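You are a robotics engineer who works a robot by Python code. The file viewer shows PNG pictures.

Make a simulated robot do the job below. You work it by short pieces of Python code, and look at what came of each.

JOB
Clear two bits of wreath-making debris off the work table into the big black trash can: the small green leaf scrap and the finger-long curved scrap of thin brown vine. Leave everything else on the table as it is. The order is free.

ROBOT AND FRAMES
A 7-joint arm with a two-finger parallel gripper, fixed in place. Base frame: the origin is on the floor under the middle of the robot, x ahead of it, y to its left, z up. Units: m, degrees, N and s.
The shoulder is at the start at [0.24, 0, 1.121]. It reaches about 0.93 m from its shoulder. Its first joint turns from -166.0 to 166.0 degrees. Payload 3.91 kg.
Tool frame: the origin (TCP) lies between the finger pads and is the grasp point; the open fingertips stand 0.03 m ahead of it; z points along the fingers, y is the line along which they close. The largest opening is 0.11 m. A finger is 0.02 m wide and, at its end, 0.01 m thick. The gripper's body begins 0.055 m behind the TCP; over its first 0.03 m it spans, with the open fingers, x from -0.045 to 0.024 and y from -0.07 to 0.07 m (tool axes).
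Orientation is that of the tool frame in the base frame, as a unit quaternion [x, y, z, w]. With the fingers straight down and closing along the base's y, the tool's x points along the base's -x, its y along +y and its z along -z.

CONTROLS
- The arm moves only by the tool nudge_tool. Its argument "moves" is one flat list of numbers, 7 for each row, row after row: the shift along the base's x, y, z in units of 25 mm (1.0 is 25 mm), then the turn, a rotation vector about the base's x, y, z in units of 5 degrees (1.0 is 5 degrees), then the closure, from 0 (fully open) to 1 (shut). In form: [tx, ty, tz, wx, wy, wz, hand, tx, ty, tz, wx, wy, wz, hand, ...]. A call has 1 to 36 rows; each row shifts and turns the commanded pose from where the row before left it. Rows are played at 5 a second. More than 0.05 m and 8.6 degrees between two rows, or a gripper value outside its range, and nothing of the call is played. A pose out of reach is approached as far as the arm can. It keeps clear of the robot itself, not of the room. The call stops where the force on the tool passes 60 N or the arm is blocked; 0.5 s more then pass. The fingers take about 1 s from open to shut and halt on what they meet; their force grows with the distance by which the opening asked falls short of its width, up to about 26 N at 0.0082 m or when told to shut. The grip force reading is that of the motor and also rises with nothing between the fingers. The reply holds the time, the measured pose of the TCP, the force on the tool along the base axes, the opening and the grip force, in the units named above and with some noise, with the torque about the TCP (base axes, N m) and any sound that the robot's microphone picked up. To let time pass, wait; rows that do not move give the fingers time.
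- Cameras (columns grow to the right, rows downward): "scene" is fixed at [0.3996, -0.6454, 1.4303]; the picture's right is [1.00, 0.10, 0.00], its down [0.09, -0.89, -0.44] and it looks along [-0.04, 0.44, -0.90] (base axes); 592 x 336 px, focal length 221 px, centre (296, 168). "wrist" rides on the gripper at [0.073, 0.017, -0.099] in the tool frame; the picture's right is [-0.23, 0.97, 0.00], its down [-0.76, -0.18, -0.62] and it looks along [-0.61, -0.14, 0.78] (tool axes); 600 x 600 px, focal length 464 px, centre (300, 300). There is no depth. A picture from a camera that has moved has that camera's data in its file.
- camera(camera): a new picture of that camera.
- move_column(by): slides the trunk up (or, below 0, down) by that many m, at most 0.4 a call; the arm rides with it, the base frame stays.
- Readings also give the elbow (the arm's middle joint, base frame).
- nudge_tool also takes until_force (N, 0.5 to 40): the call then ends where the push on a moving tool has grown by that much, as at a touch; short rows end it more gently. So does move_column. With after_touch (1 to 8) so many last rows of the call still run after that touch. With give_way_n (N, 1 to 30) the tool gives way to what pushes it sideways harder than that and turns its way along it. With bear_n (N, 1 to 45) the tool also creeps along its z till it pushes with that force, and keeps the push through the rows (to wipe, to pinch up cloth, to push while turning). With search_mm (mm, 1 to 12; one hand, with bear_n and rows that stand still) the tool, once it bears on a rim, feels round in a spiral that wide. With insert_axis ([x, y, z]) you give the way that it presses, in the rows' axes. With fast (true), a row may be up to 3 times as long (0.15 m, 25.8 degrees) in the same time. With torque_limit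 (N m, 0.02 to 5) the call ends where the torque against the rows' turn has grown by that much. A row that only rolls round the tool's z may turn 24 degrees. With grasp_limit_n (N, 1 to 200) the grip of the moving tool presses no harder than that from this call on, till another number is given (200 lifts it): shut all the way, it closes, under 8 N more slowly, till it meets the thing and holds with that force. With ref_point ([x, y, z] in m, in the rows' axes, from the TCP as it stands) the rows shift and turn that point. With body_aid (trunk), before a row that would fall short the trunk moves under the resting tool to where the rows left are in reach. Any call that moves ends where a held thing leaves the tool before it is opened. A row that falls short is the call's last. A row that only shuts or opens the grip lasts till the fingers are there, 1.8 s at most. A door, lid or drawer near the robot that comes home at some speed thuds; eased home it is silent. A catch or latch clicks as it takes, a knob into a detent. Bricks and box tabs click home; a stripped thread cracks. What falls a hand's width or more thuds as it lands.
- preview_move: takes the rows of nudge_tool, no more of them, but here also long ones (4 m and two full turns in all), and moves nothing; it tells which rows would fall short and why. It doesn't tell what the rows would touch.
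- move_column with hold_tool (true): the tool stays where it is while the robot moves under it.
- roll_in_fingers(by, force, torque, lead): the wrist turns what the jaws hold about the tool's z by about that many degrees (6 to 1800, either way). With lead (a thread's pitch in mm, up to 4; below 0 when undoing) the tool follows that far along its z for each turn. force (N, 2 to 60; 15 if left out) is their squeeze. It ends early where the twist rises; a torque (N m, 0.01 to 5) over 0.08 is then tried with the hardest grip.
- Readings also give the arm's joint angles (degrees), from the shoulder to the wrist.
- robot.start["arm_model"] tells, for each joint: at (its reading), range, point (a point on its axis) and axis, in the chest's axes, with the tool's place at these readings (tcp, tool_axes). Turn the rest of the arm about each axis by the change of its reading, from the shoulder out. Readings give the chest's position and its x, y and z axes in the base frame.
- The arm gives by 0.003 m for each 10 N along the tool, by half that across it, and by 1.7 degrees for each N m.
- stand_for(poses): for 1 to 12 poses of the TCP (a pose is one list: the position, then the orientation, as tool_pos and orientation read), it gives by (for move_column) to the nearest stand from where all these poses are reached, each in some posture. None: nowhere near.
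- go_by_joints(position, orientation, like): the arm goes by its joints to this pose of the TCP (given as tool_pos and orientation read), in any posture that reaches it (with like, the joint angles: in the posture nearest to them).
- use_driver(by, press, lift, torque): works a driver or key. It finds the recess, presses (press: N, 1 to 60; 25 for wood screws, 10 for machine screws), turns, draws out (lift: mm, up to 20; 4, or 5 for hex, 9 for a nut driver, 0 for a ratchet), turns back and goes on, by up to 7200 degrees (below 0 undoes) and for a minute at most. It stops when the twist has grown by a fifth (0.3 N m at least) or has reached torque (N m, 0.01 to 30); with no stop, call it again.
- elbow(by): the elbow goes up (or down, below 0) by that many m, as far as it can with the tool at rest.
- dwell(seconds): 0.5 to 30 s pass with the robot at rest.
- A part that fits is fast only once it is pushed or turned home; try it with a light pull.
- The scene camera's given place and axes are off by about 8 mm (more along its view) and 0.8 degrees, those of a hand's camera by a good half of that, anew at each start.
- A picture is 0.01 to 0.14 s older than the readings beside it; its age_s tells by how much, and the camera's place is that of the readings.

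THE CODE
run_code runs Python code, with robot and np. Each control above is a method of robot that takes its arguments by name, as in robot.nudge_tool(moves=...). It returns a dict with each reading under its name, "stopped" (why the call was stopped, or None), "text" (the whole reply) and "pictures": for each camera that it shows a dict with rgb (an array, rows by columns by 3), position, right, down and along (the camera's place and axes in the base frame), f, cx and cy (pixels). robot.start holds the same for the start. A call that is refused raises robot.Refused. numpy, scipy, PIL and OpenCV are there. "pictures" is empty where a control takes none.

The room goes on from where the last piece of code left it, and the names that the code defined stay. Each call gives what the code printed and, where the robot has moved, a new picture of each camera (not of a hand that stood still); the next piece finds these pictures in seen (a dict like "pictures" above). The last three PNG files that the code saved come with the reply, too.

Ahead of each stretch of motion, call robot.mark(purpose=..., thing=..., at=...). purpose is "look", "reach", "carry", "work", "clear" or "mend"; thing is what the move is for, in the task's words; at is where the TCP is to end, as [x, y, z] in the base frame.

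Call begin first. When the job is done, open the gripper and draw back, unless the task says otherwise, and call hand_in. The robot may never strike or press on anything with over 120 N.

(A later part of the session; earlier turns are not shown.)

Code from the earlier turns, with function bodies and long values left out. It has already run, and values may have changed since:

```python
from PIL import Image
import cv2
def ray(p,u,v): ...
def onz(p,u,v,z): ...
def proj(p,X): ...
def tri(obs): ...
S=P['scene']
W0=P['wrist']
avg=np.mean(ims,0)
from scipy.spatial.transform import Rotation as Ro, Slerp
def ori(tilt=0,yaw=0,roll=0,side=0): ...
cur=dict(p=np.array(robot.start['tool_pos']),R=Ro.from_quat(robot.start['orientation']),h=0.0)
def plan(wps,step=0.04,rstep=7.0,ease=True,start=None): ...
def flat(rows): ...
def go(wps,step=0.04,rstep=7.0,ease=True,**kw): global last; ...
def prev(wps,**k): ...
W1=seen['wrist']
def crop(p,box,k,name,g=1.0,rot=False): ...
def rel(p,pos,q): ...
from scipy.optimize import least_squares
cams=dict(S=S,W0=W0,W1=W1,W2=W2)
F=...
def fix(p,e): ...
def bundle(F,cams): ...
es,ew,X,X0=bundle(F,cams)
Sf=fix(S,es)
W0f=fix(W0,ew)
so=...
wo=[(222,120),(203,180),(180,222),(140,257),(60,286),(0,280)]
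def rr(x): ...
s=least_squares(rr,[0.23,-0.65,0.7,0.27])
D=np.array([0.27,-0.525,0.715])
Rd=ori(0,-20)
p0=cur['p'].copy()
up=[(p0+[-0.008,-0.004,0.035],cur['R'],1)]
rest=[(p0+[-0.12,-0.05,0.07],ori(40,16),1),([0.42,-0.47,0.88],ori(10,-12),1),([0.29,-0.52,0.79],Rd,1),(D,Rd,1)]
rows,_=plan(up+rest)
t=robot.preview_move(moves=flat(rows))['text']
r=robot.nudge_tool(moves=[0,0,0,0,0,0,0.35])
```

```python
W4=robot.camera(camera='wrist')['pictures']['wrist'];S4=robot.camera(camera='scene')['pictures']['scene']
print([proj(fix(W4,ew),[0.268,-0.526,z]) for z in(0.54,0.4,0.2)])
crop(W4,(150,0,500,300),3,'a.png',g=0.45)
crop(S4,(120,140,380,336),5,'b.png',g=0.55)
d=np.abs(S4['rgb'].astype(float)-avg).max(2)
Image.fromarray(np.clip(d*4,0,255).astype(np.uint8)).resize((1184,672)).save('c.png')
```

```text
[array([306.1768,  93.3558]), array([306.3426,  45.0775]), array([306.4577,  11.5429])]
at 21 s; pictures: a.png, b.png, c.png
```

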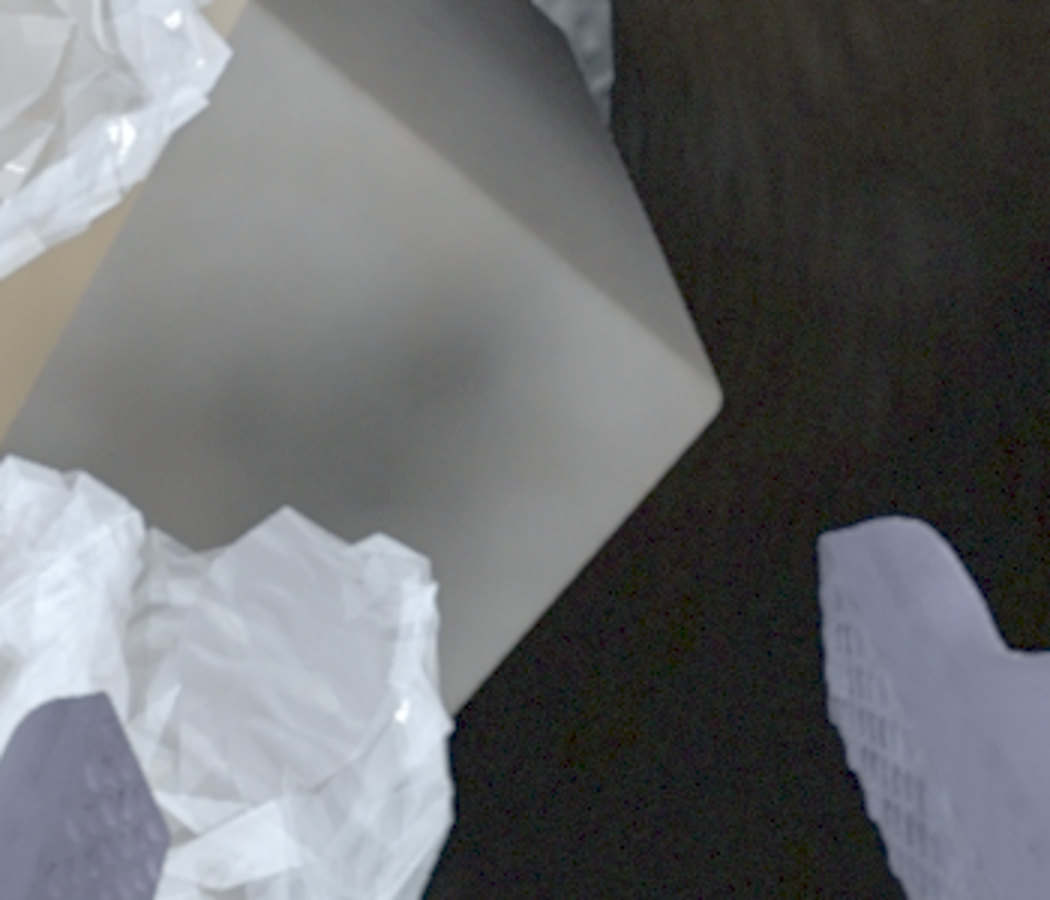

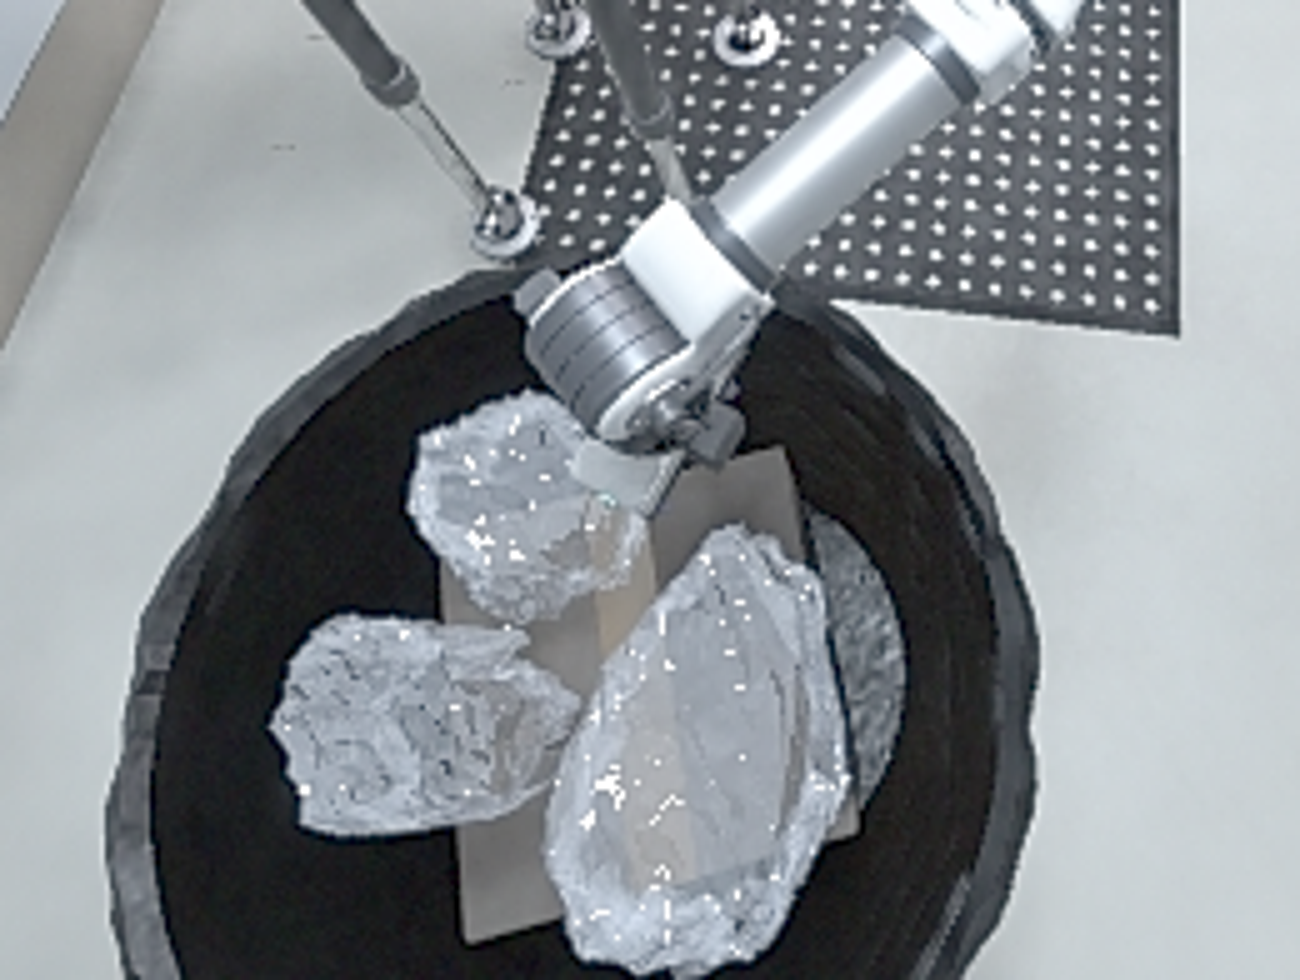

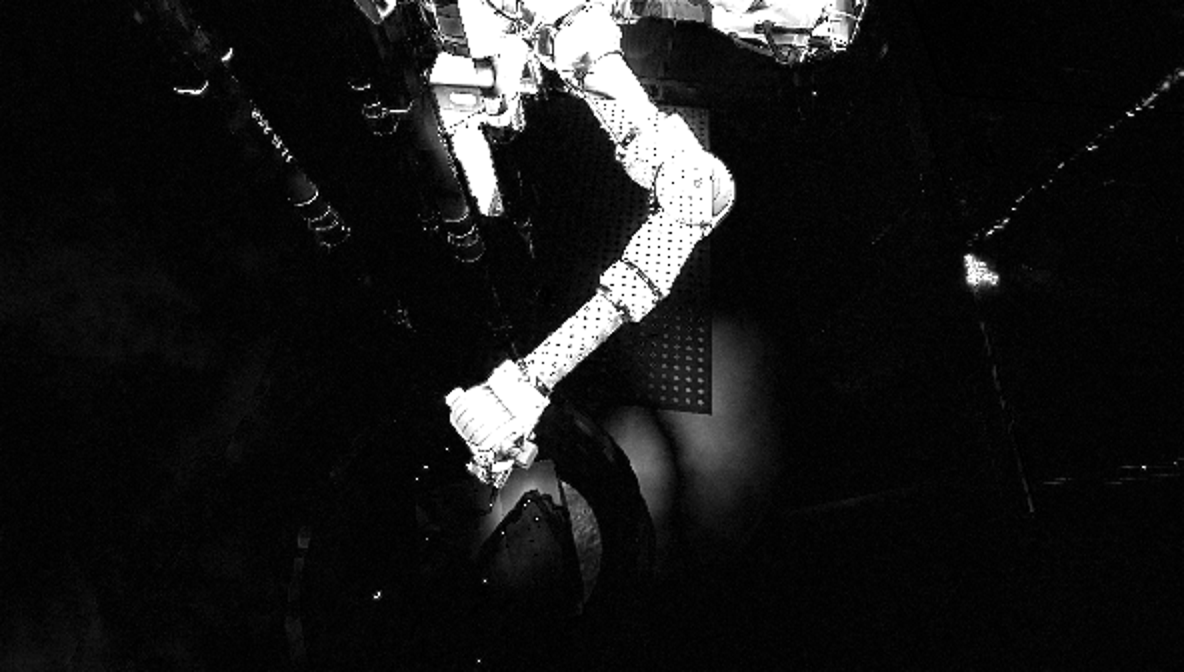

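```python
crop(avg,(455,45,495,80),28,'a.png',g=0.9)
for n,(u,v) in dict(v1=(469.5,53.5),v1b=(470.3,56),fork=(472.3,60.3),m=(475.5,63),v2=(479.8,65.8),v3=(460.5,59.5),v3b=(467,59.5),pl1=(479.3,57.5),pl2=(482.6,63.8),box=(479,68.5),edge=(463,59)).items(): print(n,onz(Sf,u,v,0.889))
print('W1 vine end',onz(fix(W1,ew),595,61,0.889),'pl2',tri([(fix(W1,ew),594,68),(Sf,483,63.5)]))
V=np.array([0.968,0.103,0.889])
for tilt in(5,8,12,16):
  for yaw in(-60,-45,115):
    R=Ro.from_euler('y',-tilt,degrees=True)*ori(0,yaw);G=V-0.03*R.apply([0,0,1])
    rows,_=plan([([0.31,-0.5,0.82],cur['R'],0.5),([0.7,-0.12,1.0],Slerp([0,1],Ro.concatenate([cur['R'],R]))(0.7),0.7),(G+[-0.04,0,0.09],R,0.7),(G,R,0.7)],step=0.045,rstep=8)
    print(tilt,yaw,len(rows),robot.preview_move(moves=flat(rows))['text'] if len(rows)<=36 else '')
```

```text
v1 [0.9597 0.1449 0.889 ]
v1b [0.9595 0.1315 0.889 ]
fork [0.9613 0.1091 0.889 ]
m [0.9693 0.096  0.889 ]
v2 [0.9808 0.083  0.889 ]
v3 [0.9203 0.1093 0.889 ]
v3b [0.9434 0.1115 0.889 ]
pl1 [0.9899 0.1265 0.889 ]
pl2 [0.9932 0.0943 0.889 ]
box [0.9746 0.0689 0.889 ]
edge [0.9298 0.1128 0.889 ]
W1 vine end [0.983 0.084 0.889] pl2 (array([0.9887, 0.087 , 0.894 ]), [array([1.2, 0.7]), array([-0.1,  0.4])])
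5 -60 30 would fall short: row 21, 22, 23, 24, 25, 26, 27, 28, 29, 30 (row 21: joint 7 at its end (1 is at the shoulder); short by 0.034 m and 1.0 degrees; another posture of the arm reaches the last pose; with body_aid the robot looks for a place from which the rows are in reach)
5 -45 30 would fall short: row 22, 23, 24, 25, 26, 27, 28, 29 (row 22: joint 7 at its end (1 is at the shoulder); short by 0.012 m and 1.0 degrees; another posture of the arm reaches the last pose; with body_aid the robot looks for a place from which the rows are in reach)
5 115 30 every row is in reach
8 -60 30 would fall short: row 21, 22, 23, 24, 25, 26, 27, 28 (row 21: joint 7 at its end (1 is at the shoulder); short by 0.028 m and 1.0 degrees; another posture of the arm reaches the last pose; with body_aid the robot looks for a place from which the rows are in reach)
8 -45 30 would fall short: row 22, 23, 24, 25, 26, 27, 28, 29, 30 (row 22: joint 7 at its end (1 is at the shoulder); short by 0.008 m and 0.0 degrees; another posture of the arm reaches the last pose; with body_aid the robot looks for a place from which the rows are in reach)
8 115 30 every row is in reach
12 -60 30 would fall short: row 21, 22, 23, 24, 25, 26, 27, 28, 30 (row 21: joint 7 at its end (1 is at the shoulder); short by 0.02 m and 1.0 degrees; another posture of the arm reaches the last pose; with body_aid the robot looks for a place from which the rows are in reach)
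12 -45 30 would fall short: row 23, 24, 25, 26, 27, 28, 30 (row 23: joint 7 at its end (1 is at the shoulder); short by 0.044 m and 1.0 degrees; another posture of the arm reaches the last pose; with body_aid the robot looks for a place from which the rows are in reach)
12 115 30 every row is in reach
16 -60 30 would fall short: row 21, 22, 23, 24, 25, 26, 27, 28 (row 21: joint 7 at its end (1 is at the shoulder); short by 0.01 m and 0.0 degrees; another posture of the arm reaches the last pose; with body_aid the robot looks for a place from which the rows are in reach)
16 -45 30 would fall short: row 23, 24, 25, 26, 27, 28 (row 23: joint 7 at its end (1 is at the shoulder); short by 0.033 m and 1.0 degrees; another posture of the arm reaches the last pose; with body_aid the robot looks for a place from which the rows are in reach)
16 115 30 every row is in reach
at 21 s; pictures: scene, wrist, a.png
```

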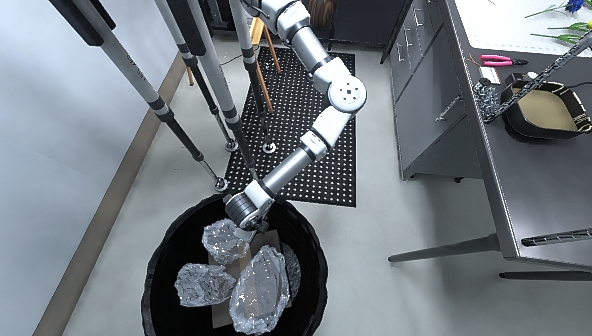

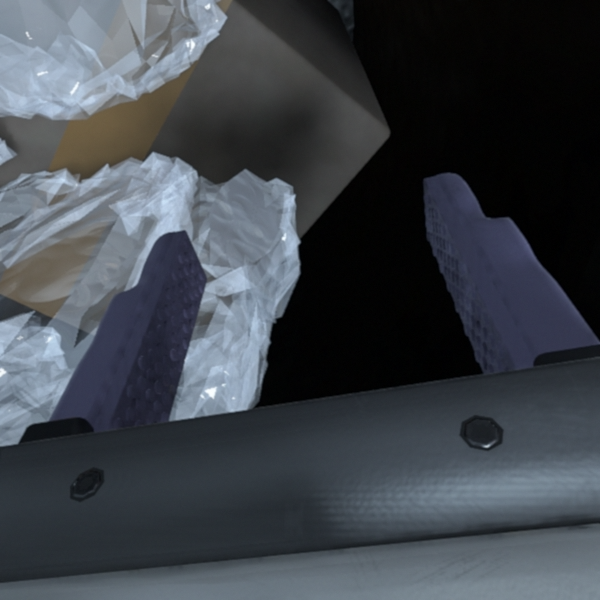

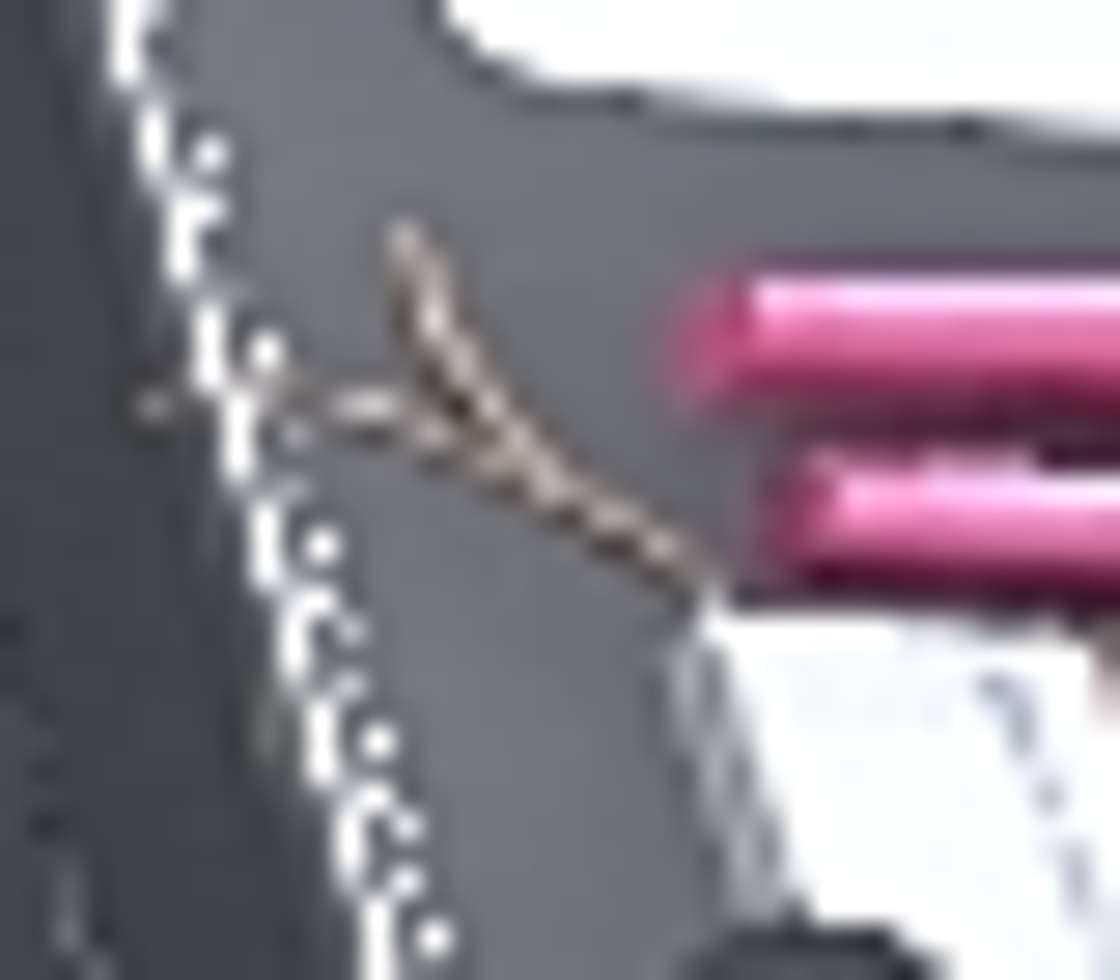

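```python
def oriV(tilt,yaw): return Ro.from_euler('z',yaw-90,degrees=True)*Ro.from_euler('y',-tilt,degrees=True)*ori(0,90)
V=np.array([0.962,0.115,0.888]);Rv=oriV(7,103);G=V-0.03*Rv.apply([0,0,1])
sl=Slerp([0,1],Ro.concatenate([cur['R'],Rv]))
pre=G+[-0.03,-0.01,0.07]
wp=[([0.30,-0.505,0.81],sl(0.08),0.4),([0.70,-0.12,1.0],sl(0.7),0.62),([0.87,0.06,1.015],sl(0.95),0.7),(pre,Rv,0.7)]
rows,_=plan(wp+[(G,Rv,0.7)],step=0.042,rstep=8);t=robot.preview_move(moves=flat(rows))['text'];print(len(rows),t)
if 'every row' in t:
    robot.mark(purpose='reach',thing='curved scrap of thin brown vine',at=list(pre))
    r=go(wp,step=0.042,rstep=8)
```

```text
28 every row is in reach
clock: 27.1
tool_pos: [0.9266, 0.1058, 0.9886]
orientation: [0.783, -0.619, 0.038, -0.049]
ft_force: [-0.5, 1.2, -0.3]
ft_torque: [0.0, 0.04, 0.0]
finger_gap: 0.0326
grip_force: 0.0
joint angles: [-35.7, 93.8, 84.4, 54.1, 93.9, 90.8, 58.4]
elbow: [0.5498, 0.1791, 1.148]
joints allow a turn about the tool's z of: [110.0, -230.0]
trunk travel left (down, up): [-0.636, 0.047]
chest position: [0.1405, -0.0002, 1.1212]
chest axes: [[1.0, 0.0, 0.0], [0.0, 1.0, 0.0], [0.0, 0.0, 1.0]]
at 27 s; pictures: scene, wrist
```

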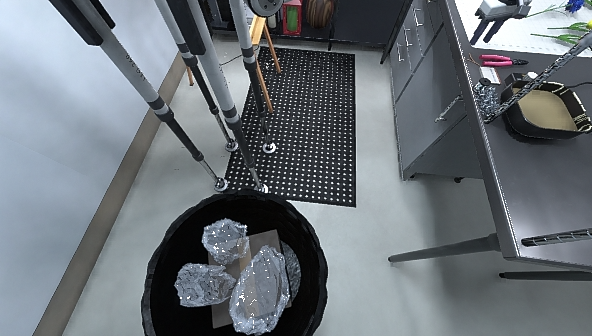

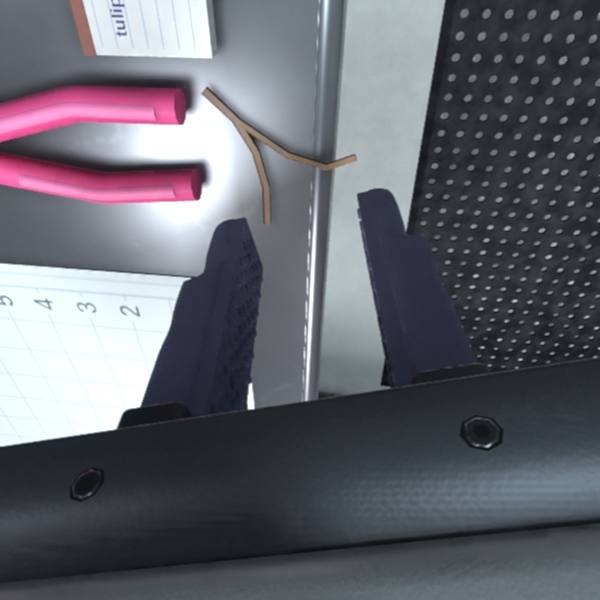

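```python
W5=robot.camera(camera='wrist')['pictures']['wrist'];cams['W5']=W5
crop(W5,(150,30,390,250),5,'a.png')
F['nb1']['W5']=(212,58)
F['v1']=dict(W5=(267,223),S=(469.5,53.3))
F['v3']=dict(W5=(356,158),S=(460.3,59.5))
F['v2']=dict(W5=(204,90),W1=(595,61))
F['pl2']=dict(W5=(181,106),W1=(594,68),S=(483.2,63.3))
es,ew,X,X0=bundle(F,cams)
for n in('nb1','v1','v2','v3','pl2','footL'):print(n,X[n],X0[n])
def ortho(p,z,c,half=0.07,res=0.00015):
    n=int(2*half/res);a=(np.arange(n)-n/2)*res
    Xs=c[0]-a[:,None]+0*a[None,:];Ys=c[1]-a[None,:]+0*a[:,None]
    d=np.stack([Xs,Ys,np.full_like(Xs,z)],-1)-p['position'];zz=d@p['along']
    u=p['cx']+p['f']*(d@p['right'])/zz-0.5;v=p['cy']+p['f']*(d@p['down'])/zz-0.5
    im=cv2.remap(p['rgb'],u.astype('f'),v.astype('f'),cv2.INTER_CUBIC)
    px=lambda X:(int(n/2-(X[1]-c[1])/res),int(n/2-(X[0]-c[0])/res))
    for k in range(-6,7):
        x=round(c[0],2)+k*0.01;y=round(c[1],2)+k*0.01
        cv2.putText(im,'%.2f'%x,(2,px([x,y])[1]),0,0.5,(0,255,0),1);cv2.putText(im,'%.2f'%y,(px([x,y])[0],15),0,0.5,(0,255,0),1)
        for j in range(-6,7): cv2.circle(im,px([x,round(c[1],2)+j*0.01]),2,(0,255,0),-1)
    return im,px
W5f=fix(W5,ew)
im,px=ortho(W5f,0.888,[0.96,0.11]);Image.fromarray(im).save('b.png')
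for n,uv in dict(v2=(204,90),fork=(243,127),m=(256,152),m2=(266,188),v1=(267,223),b=(290,156),b2=(325,166),v3=(356,158)).items():print(n,onz(W5f,*uv,0.888))
```

```text
cost 33.14307943054432 es [ 0.0047 -0.0108 -0.0039] [-1.0264 -0.1338 -0.0424] ew [-0.0005  0.0007  0.0036] [ 0.4256 -0.5241 -0.273 ] [-0.0006  0.0006  0.0002]
nb1 [0.9751 0.0713 0.8929] [0.9696 0.0705 0.9   ]
v1 [0.9579 0.1437 0.8895] [0.9529 0.1397 0.898 ]
v2 [0.981  0.0839 0.8894] [0.9744 0.0829 0.8975]
v3 [0.9178 0.1094 0.8889] [0.9145 0.1067 0.8954]
pl2 [0.9911 0.09   0.8913] [0.9844 0.0885 0.8996]
footL [ 0.9389 -0.1752  0.8878] [ 0.9587 -0.1642  0.8768]
v2 [0.9814 0.0843 0.888 ]
fork [0.9664 0.0987 0.888 ]
m [0.9614 0.1093 0.888 ]
m2 [0.9578 0.1261 0.888 ]
v1 [0.9582 0.1446 0.888 ]
b [0.9464 0.1103 0.888 ]
b2 [0.931  0.1141 0.888 ]
v3 [0.9178 0.1097 0.888 ]
at 27 s; pictures: a.png, b.png
```

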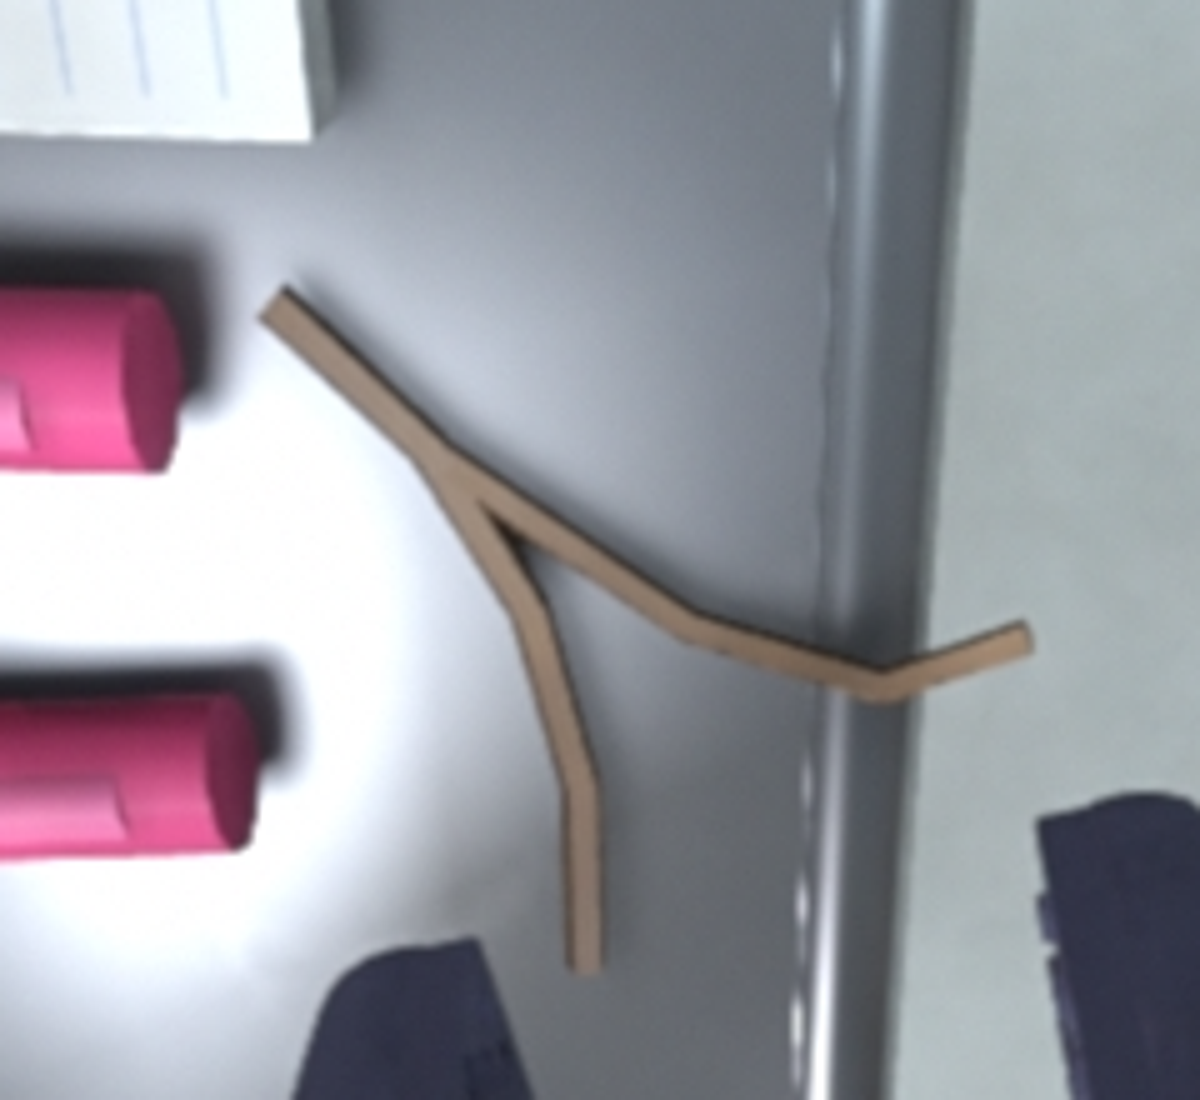

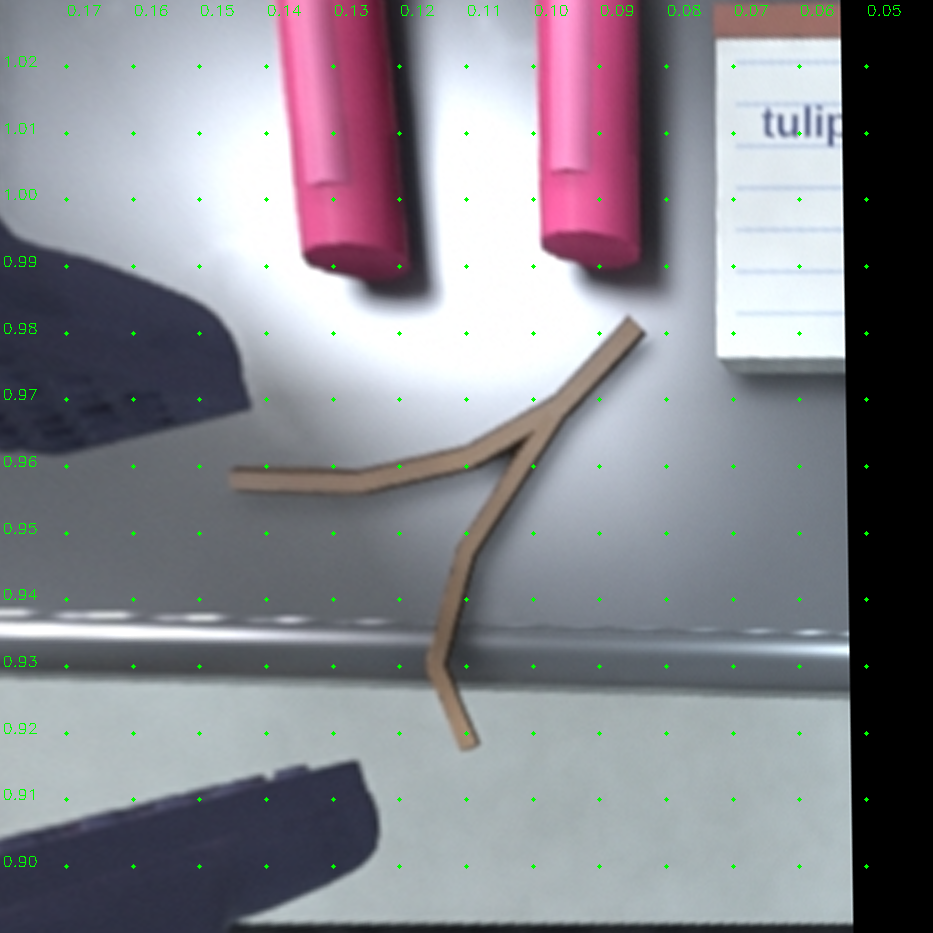

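```python
V=np.array([0.958,0.132,0.886])
for tilt in(0,1.5,3,4.5):
    Rv=oriV(tilt,92);G=V-0.03*Rv.apply([0,0,1])
    print(tilt,end=' ');prev([(G+[0,0,0.02],Rv,0.8),(G-[0,0,0.004],Rv,0.8)],step=0.015)
```

```text
0 8 would fall short: row 5 (row 5: the arm is stretched; short by 0.006 m and 1.0 degrees; no clear posture reaches the last pose from here; it does with the tool turned by [1.0, -30.0, 0.0] degrees about the base axes; with body_aid the robot looks for a place from which the rows are in reach)
1.5 8 every row is in reach
3 8 every row is in reach
4.5 8 every row is in reach
at 27 s; pictures: scene, wrist
```

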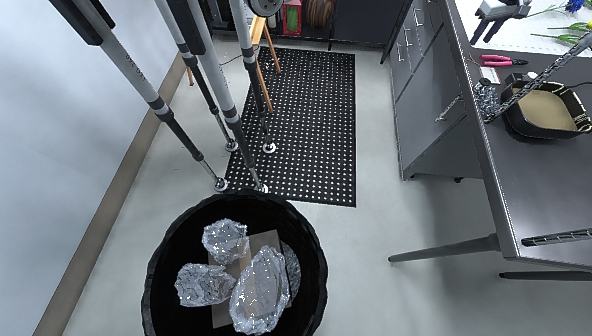

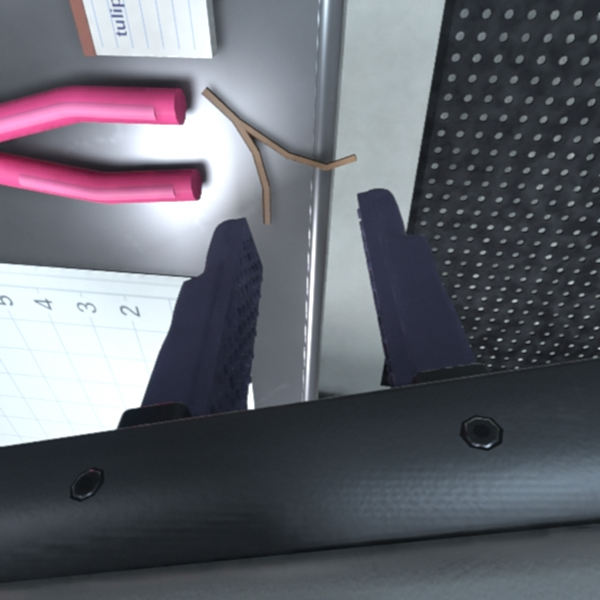

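```python
off=np.array(r['tool_pos'])-cur['p'];print(off)
Rv=oriV(3,92);G=V-0.03*Rv.apply([0,0,1])
robot.mark(purpose='reach',thing='curved scrap of thin brown vine',at=list(G))
r=go([(G-off+[-0.004,-0.003,0.03],Rv,0.8),(G-off+[0,0,0.012],Rv,0.8)],step=0.016)
W6=robot.camera(camera='wrist')['pictures']['wrist'];W6f=fix(W6,ew)
def foot(W,r,name):
    im,px=ortho(fix(W,ew),0.888,[0.96,0.12],half=0.06)
    Rm=Ro.from_quat(r['orientation']);pm=np.array(r['tool_pos']);g=r['finger_gap']/2
    for s in(-1,1):
        c=[pm+Rm.apply([a,s*(g+b),0.03]) for a,b in((.01,0),(.01,.01),(-.01,.01),(-.01,0))];print(np.array(c))
        cv2.polylines(im,[np.array([px(x) for x in c])],True,(255,0,0),1)
    Image.fromarray(im).save(name)
foot(W6,r,'a.png')
```

```text
[-0.0018  0.0016  0.0008]
clock: 28.9
tool_pos: [0.9578, 0.1324, 0.9265]
orientation: [0.72, -0.693, 0.017, -0.019]
ft_force: [-0.2, 0.6, -0.4]
ft_torque: [0.01, 0.03, 0.0]
finger_gap: 0.0218
grip_force: 0.0
joint angles: [-22.0, 90.0, 86.3, 23.1, 93.7, 88.6, 86.6]
elbow: [0.5892, 0.1025, 1.1253]
joints allow a turn about the tool's z of: [80.0, -270.0]
trunk travel left (down, up): [-0.636, 0.047]
chest position: [0.1405, -0.0002, 1.1212]
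chest axes: [[1.0, 0.0, 0.0], [0.0, 1.0, -0.0001], [0.0, 0.0001, 1.0]]
[[0.9706 0.1229 0.8971]
 [0.9806 0.1233 0.8976]
 [0.9798 0.1433 0.8976]
 [0.9698 0.1429 0.8971]]
[[0.9488 0.1221 0.896 ]
 [0.9389 0.1217 0.8955]
 [0.9381 0.1417 0.8955]
 [0.9481 0.1421 0.896 ]]
at 29 s; pictures: scene, wrist, a.png
```

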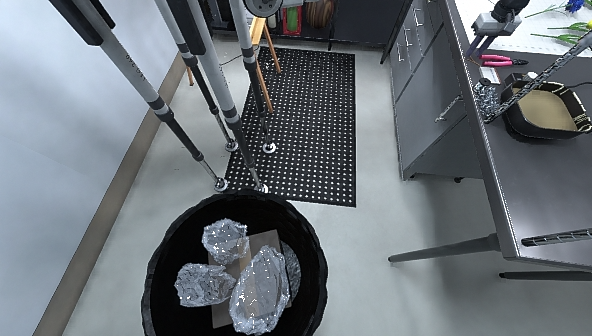

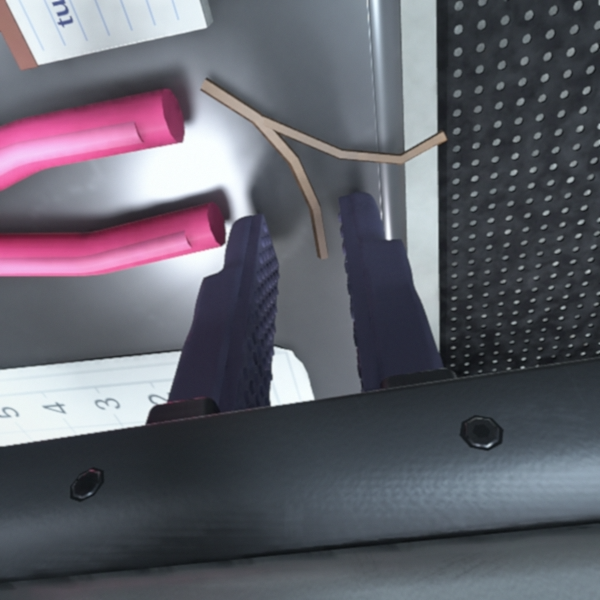

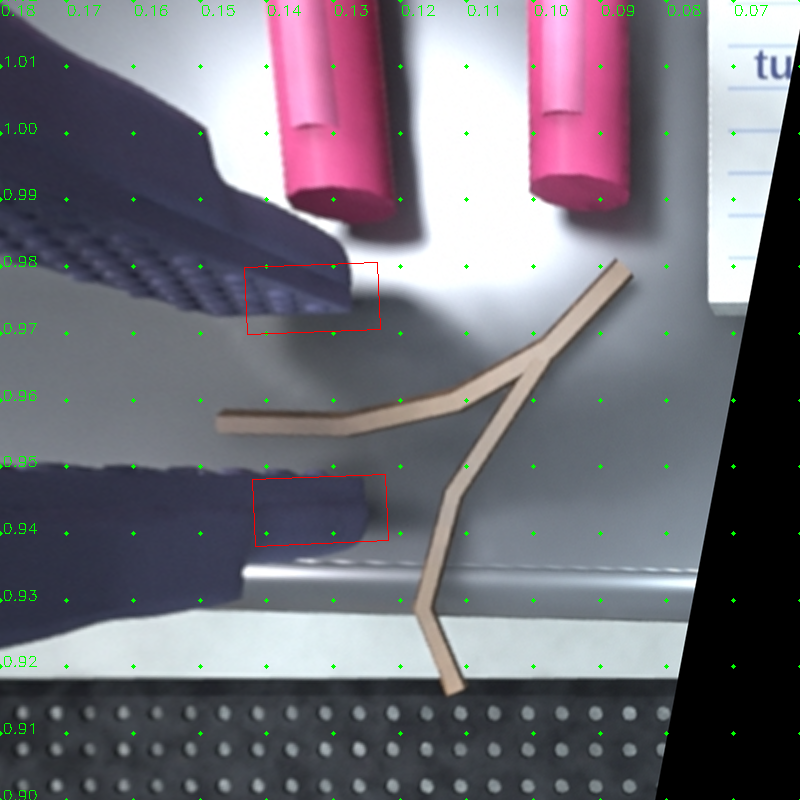

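```python
p0=cur['p'].copy()
r=go([(p0+[-0.0022,0.001,-0.006],Rv,0.8),(p0+[-0.0022,0.001,-0.015],Rv,0.8)],step=0.0016,ease=False,until_force=3.0)
foot(robot.camera(camera='wrist')['pictures']['wrist'],r,'a.png')
```

```text
clock: 31.0
tool_pos: [0.9577, 0.1301, 0.9192]
orientation: [0.721, -0.692, 0.017, -0.019]
ft_force: [0.1, -0.5, 1.6]
ft_torque: [-0.01, 0.01, -0.02]
finger_gap: 0.0218
grip_force: 0.3
joint angles: [-22.8, 89.5, 86.5, 24.6, 93.8, 88.1, 85.8]
elbow: [0.5866, 0.1087, 1.12]
joints allow a turn about the tool's z of: [80.0, -260.0]
trunk travel left (down, up): [-0.636, 0.046]
chest position: [0.1404, -0.0003, 1.1211]
chest axes: [[1.0, 0.0, 0.0001], [0.0, 1.0, 0.0002], [-0.0001, -0.0002, 1.0]]
stopped in row 8: the force on the tool changed by as much as was asked; the commanded pose now lies on the row's line, as far along as the tool got
[[0.9705 0.1207 0.8898]
 [0.9805 0.1211 0.8903]
 [0.9797 0.1411 0.8903]
 [0.9697 0.1407 0.8898]]
[[0.9488 0.1198 0.8887]
 [0.9388 0.1194 0.8882]
 [0.938  0.1394 0.8882]
 [0.9479 0.1398 0.8887]]
at 31 s; pictures: scene, wrist, a.png
```

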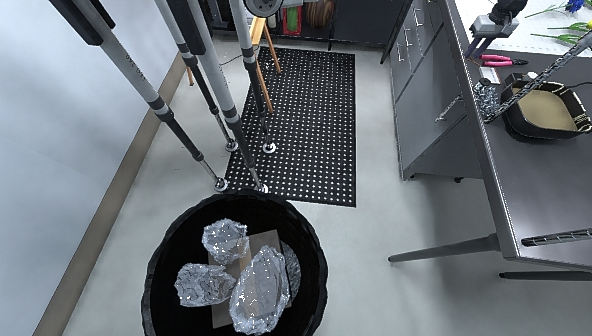

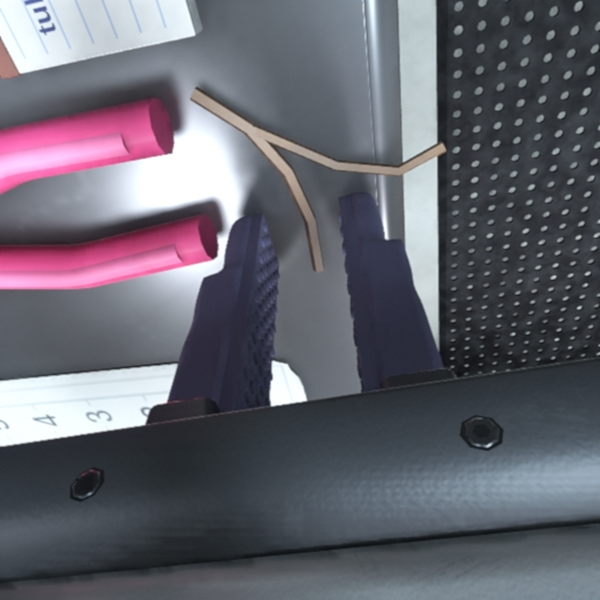

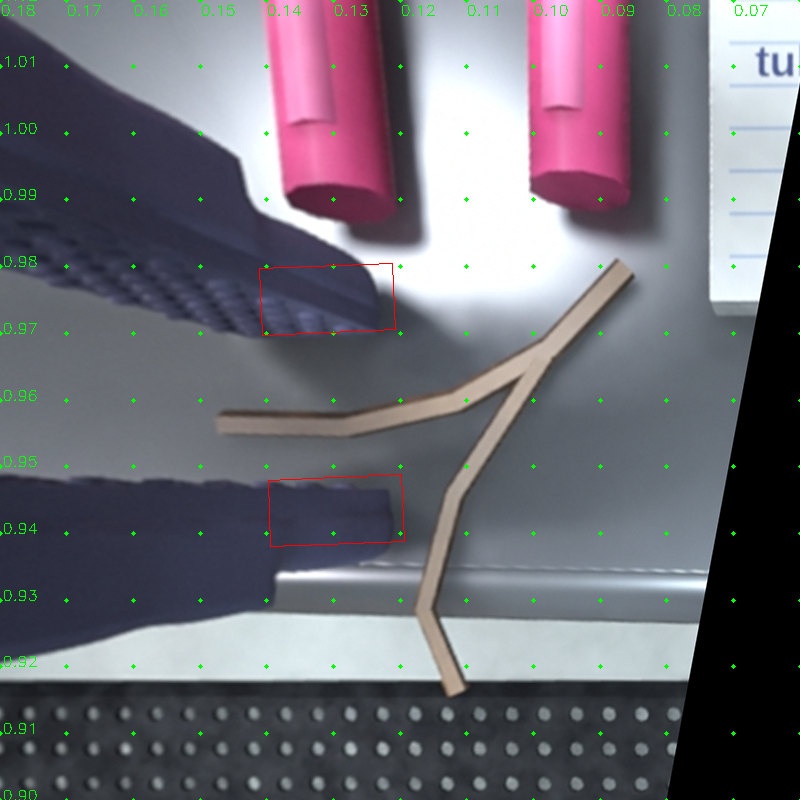

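```python
r=robot.nudge_tool(moves=[0,0,0,0,0,0,1],grasp_limit_n=12.0);print(r['text']);cur['h']=1.0
Wc=robot.camera(camera='wrist')['pictures']['wrist'];crop(Wc,(150,50,480,330),3,'a.png')
D2=np.array([0.255,-0.54,0.70])
if r['finger_gap']>0.0008:
    robot.mark(purpose='carry',thing='curved scrap of thin brown vine',at=list(D2))
    r=go([(cur['p']+[-0.006,0,0.035],Rv,1)],step=0.012)
```

```text
clock: 33.0
tool_pos: [0.9577, 0.1312, 0.9199]
orientation: [0.721, -0.693, 0.017, -0.019]
ft_force: [-0.3, 0.9, 0.4]
mean force: [0.17, -0.23, -0.05]
ft_torque: [-0.02, 0.02, 0.03]
finger_gap: 0.0032
grip_force: 13.6
joint angles: [-22.1, 89.5, 86.5, 23.3, 93.8, 88.1, 86.5]
elbow: [0.5854, 0.1025, 1.1214]
joints allow a turn about the tool's z of: [80.0, -260.0]
trunk travel left (down, up): [-0.636, 0.046]
chest position: [0.1405, -0.0002, 1.1212]
chest axes: [[1.0, 0.0, 0.0], [0.0, 1.0, 0.0], [0.0, 0.0, 1.0]]
clock: 34.9
tool_pos: [0.95, 0.1306, 0.9542]
orientation: [0.717, -0.696, 0.018, -0.02]
ft_force: [-1.1, 0.1, 0.3]
ft_torque: [-0.01, 0.0, 0.0]
finger_gap: 0.0
grip_force: 20.6
joint angles: [-26.0, 92.0, 85.8, 30.8, 93.0, 90.9, 83.3]
elbow: [0.5786, 0.1255, 1.1347]
joints allow a turn about the tool's z of: [90.0, -250.0]
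trunk travel left (down, up): [-0.636, 0.046]
chest position: [0.1405, -0.0003, 1.1212]
chest axes: [[1.0, 0.0, 0.0], [0.0, 1.0, 0.0001], [0.0, -0.0001, 1.0]]
stopped in row 5: the held thing left the tool; the commanded pose is now the measured one
at 35 s; pictures: scene, wrist, a.png
```

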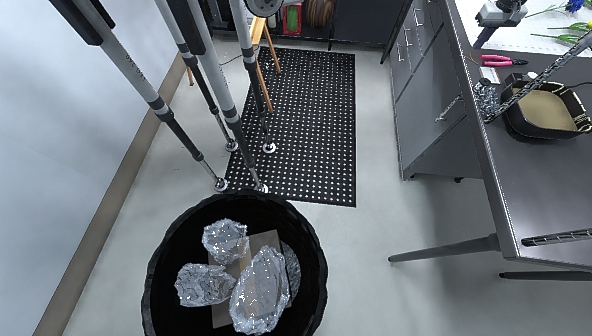

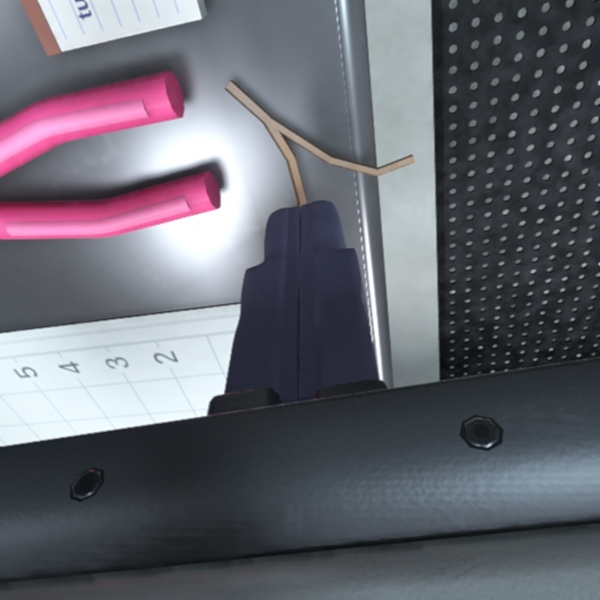

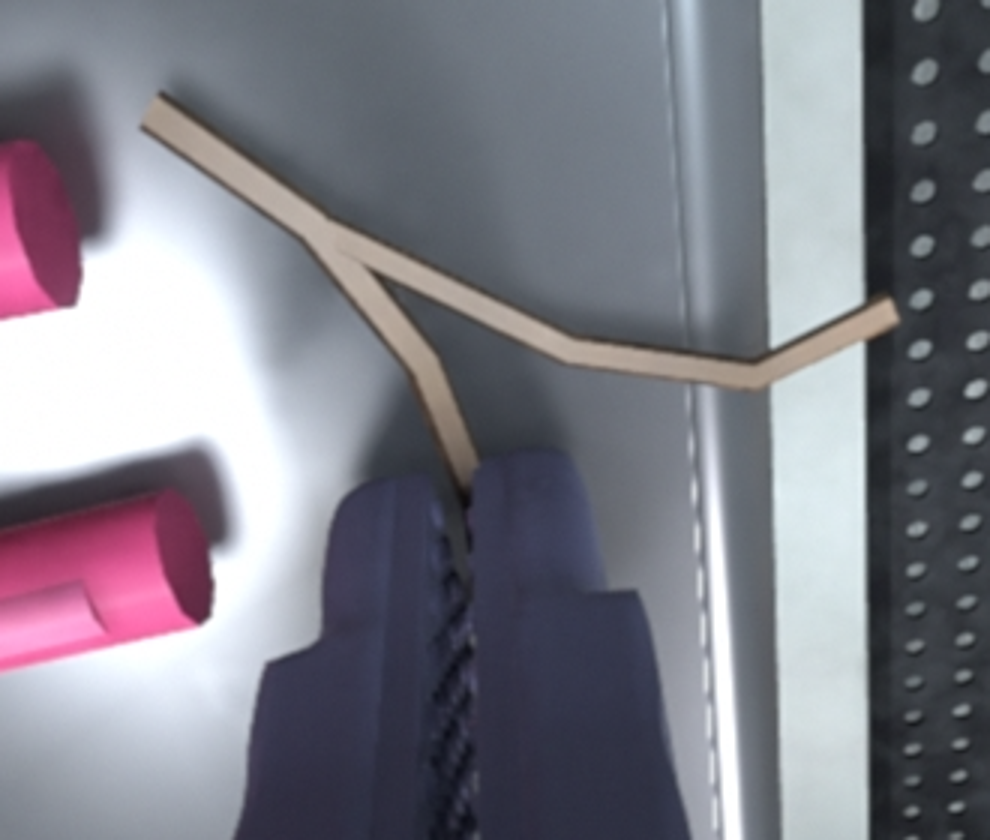

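```python
W8=robot.camera(camera='wrist')['pictures']['wrist']
ims=[ortho(fix(W,ew),0.888,[0.955,0.115],half=0.045,res=0.00017)[0] for W in(W6,Wc,W8)]
Image.fromarray(np.hstack(ims)).save('a.png')
crop(Wc,(180,70,280,150),12,'b.png',g=0.8)
crop(Wc,(250,150,410,280),8,'c.png',g=0.65)
```

```text
at 35 s; pictures: a.png, b.png, c.png
```

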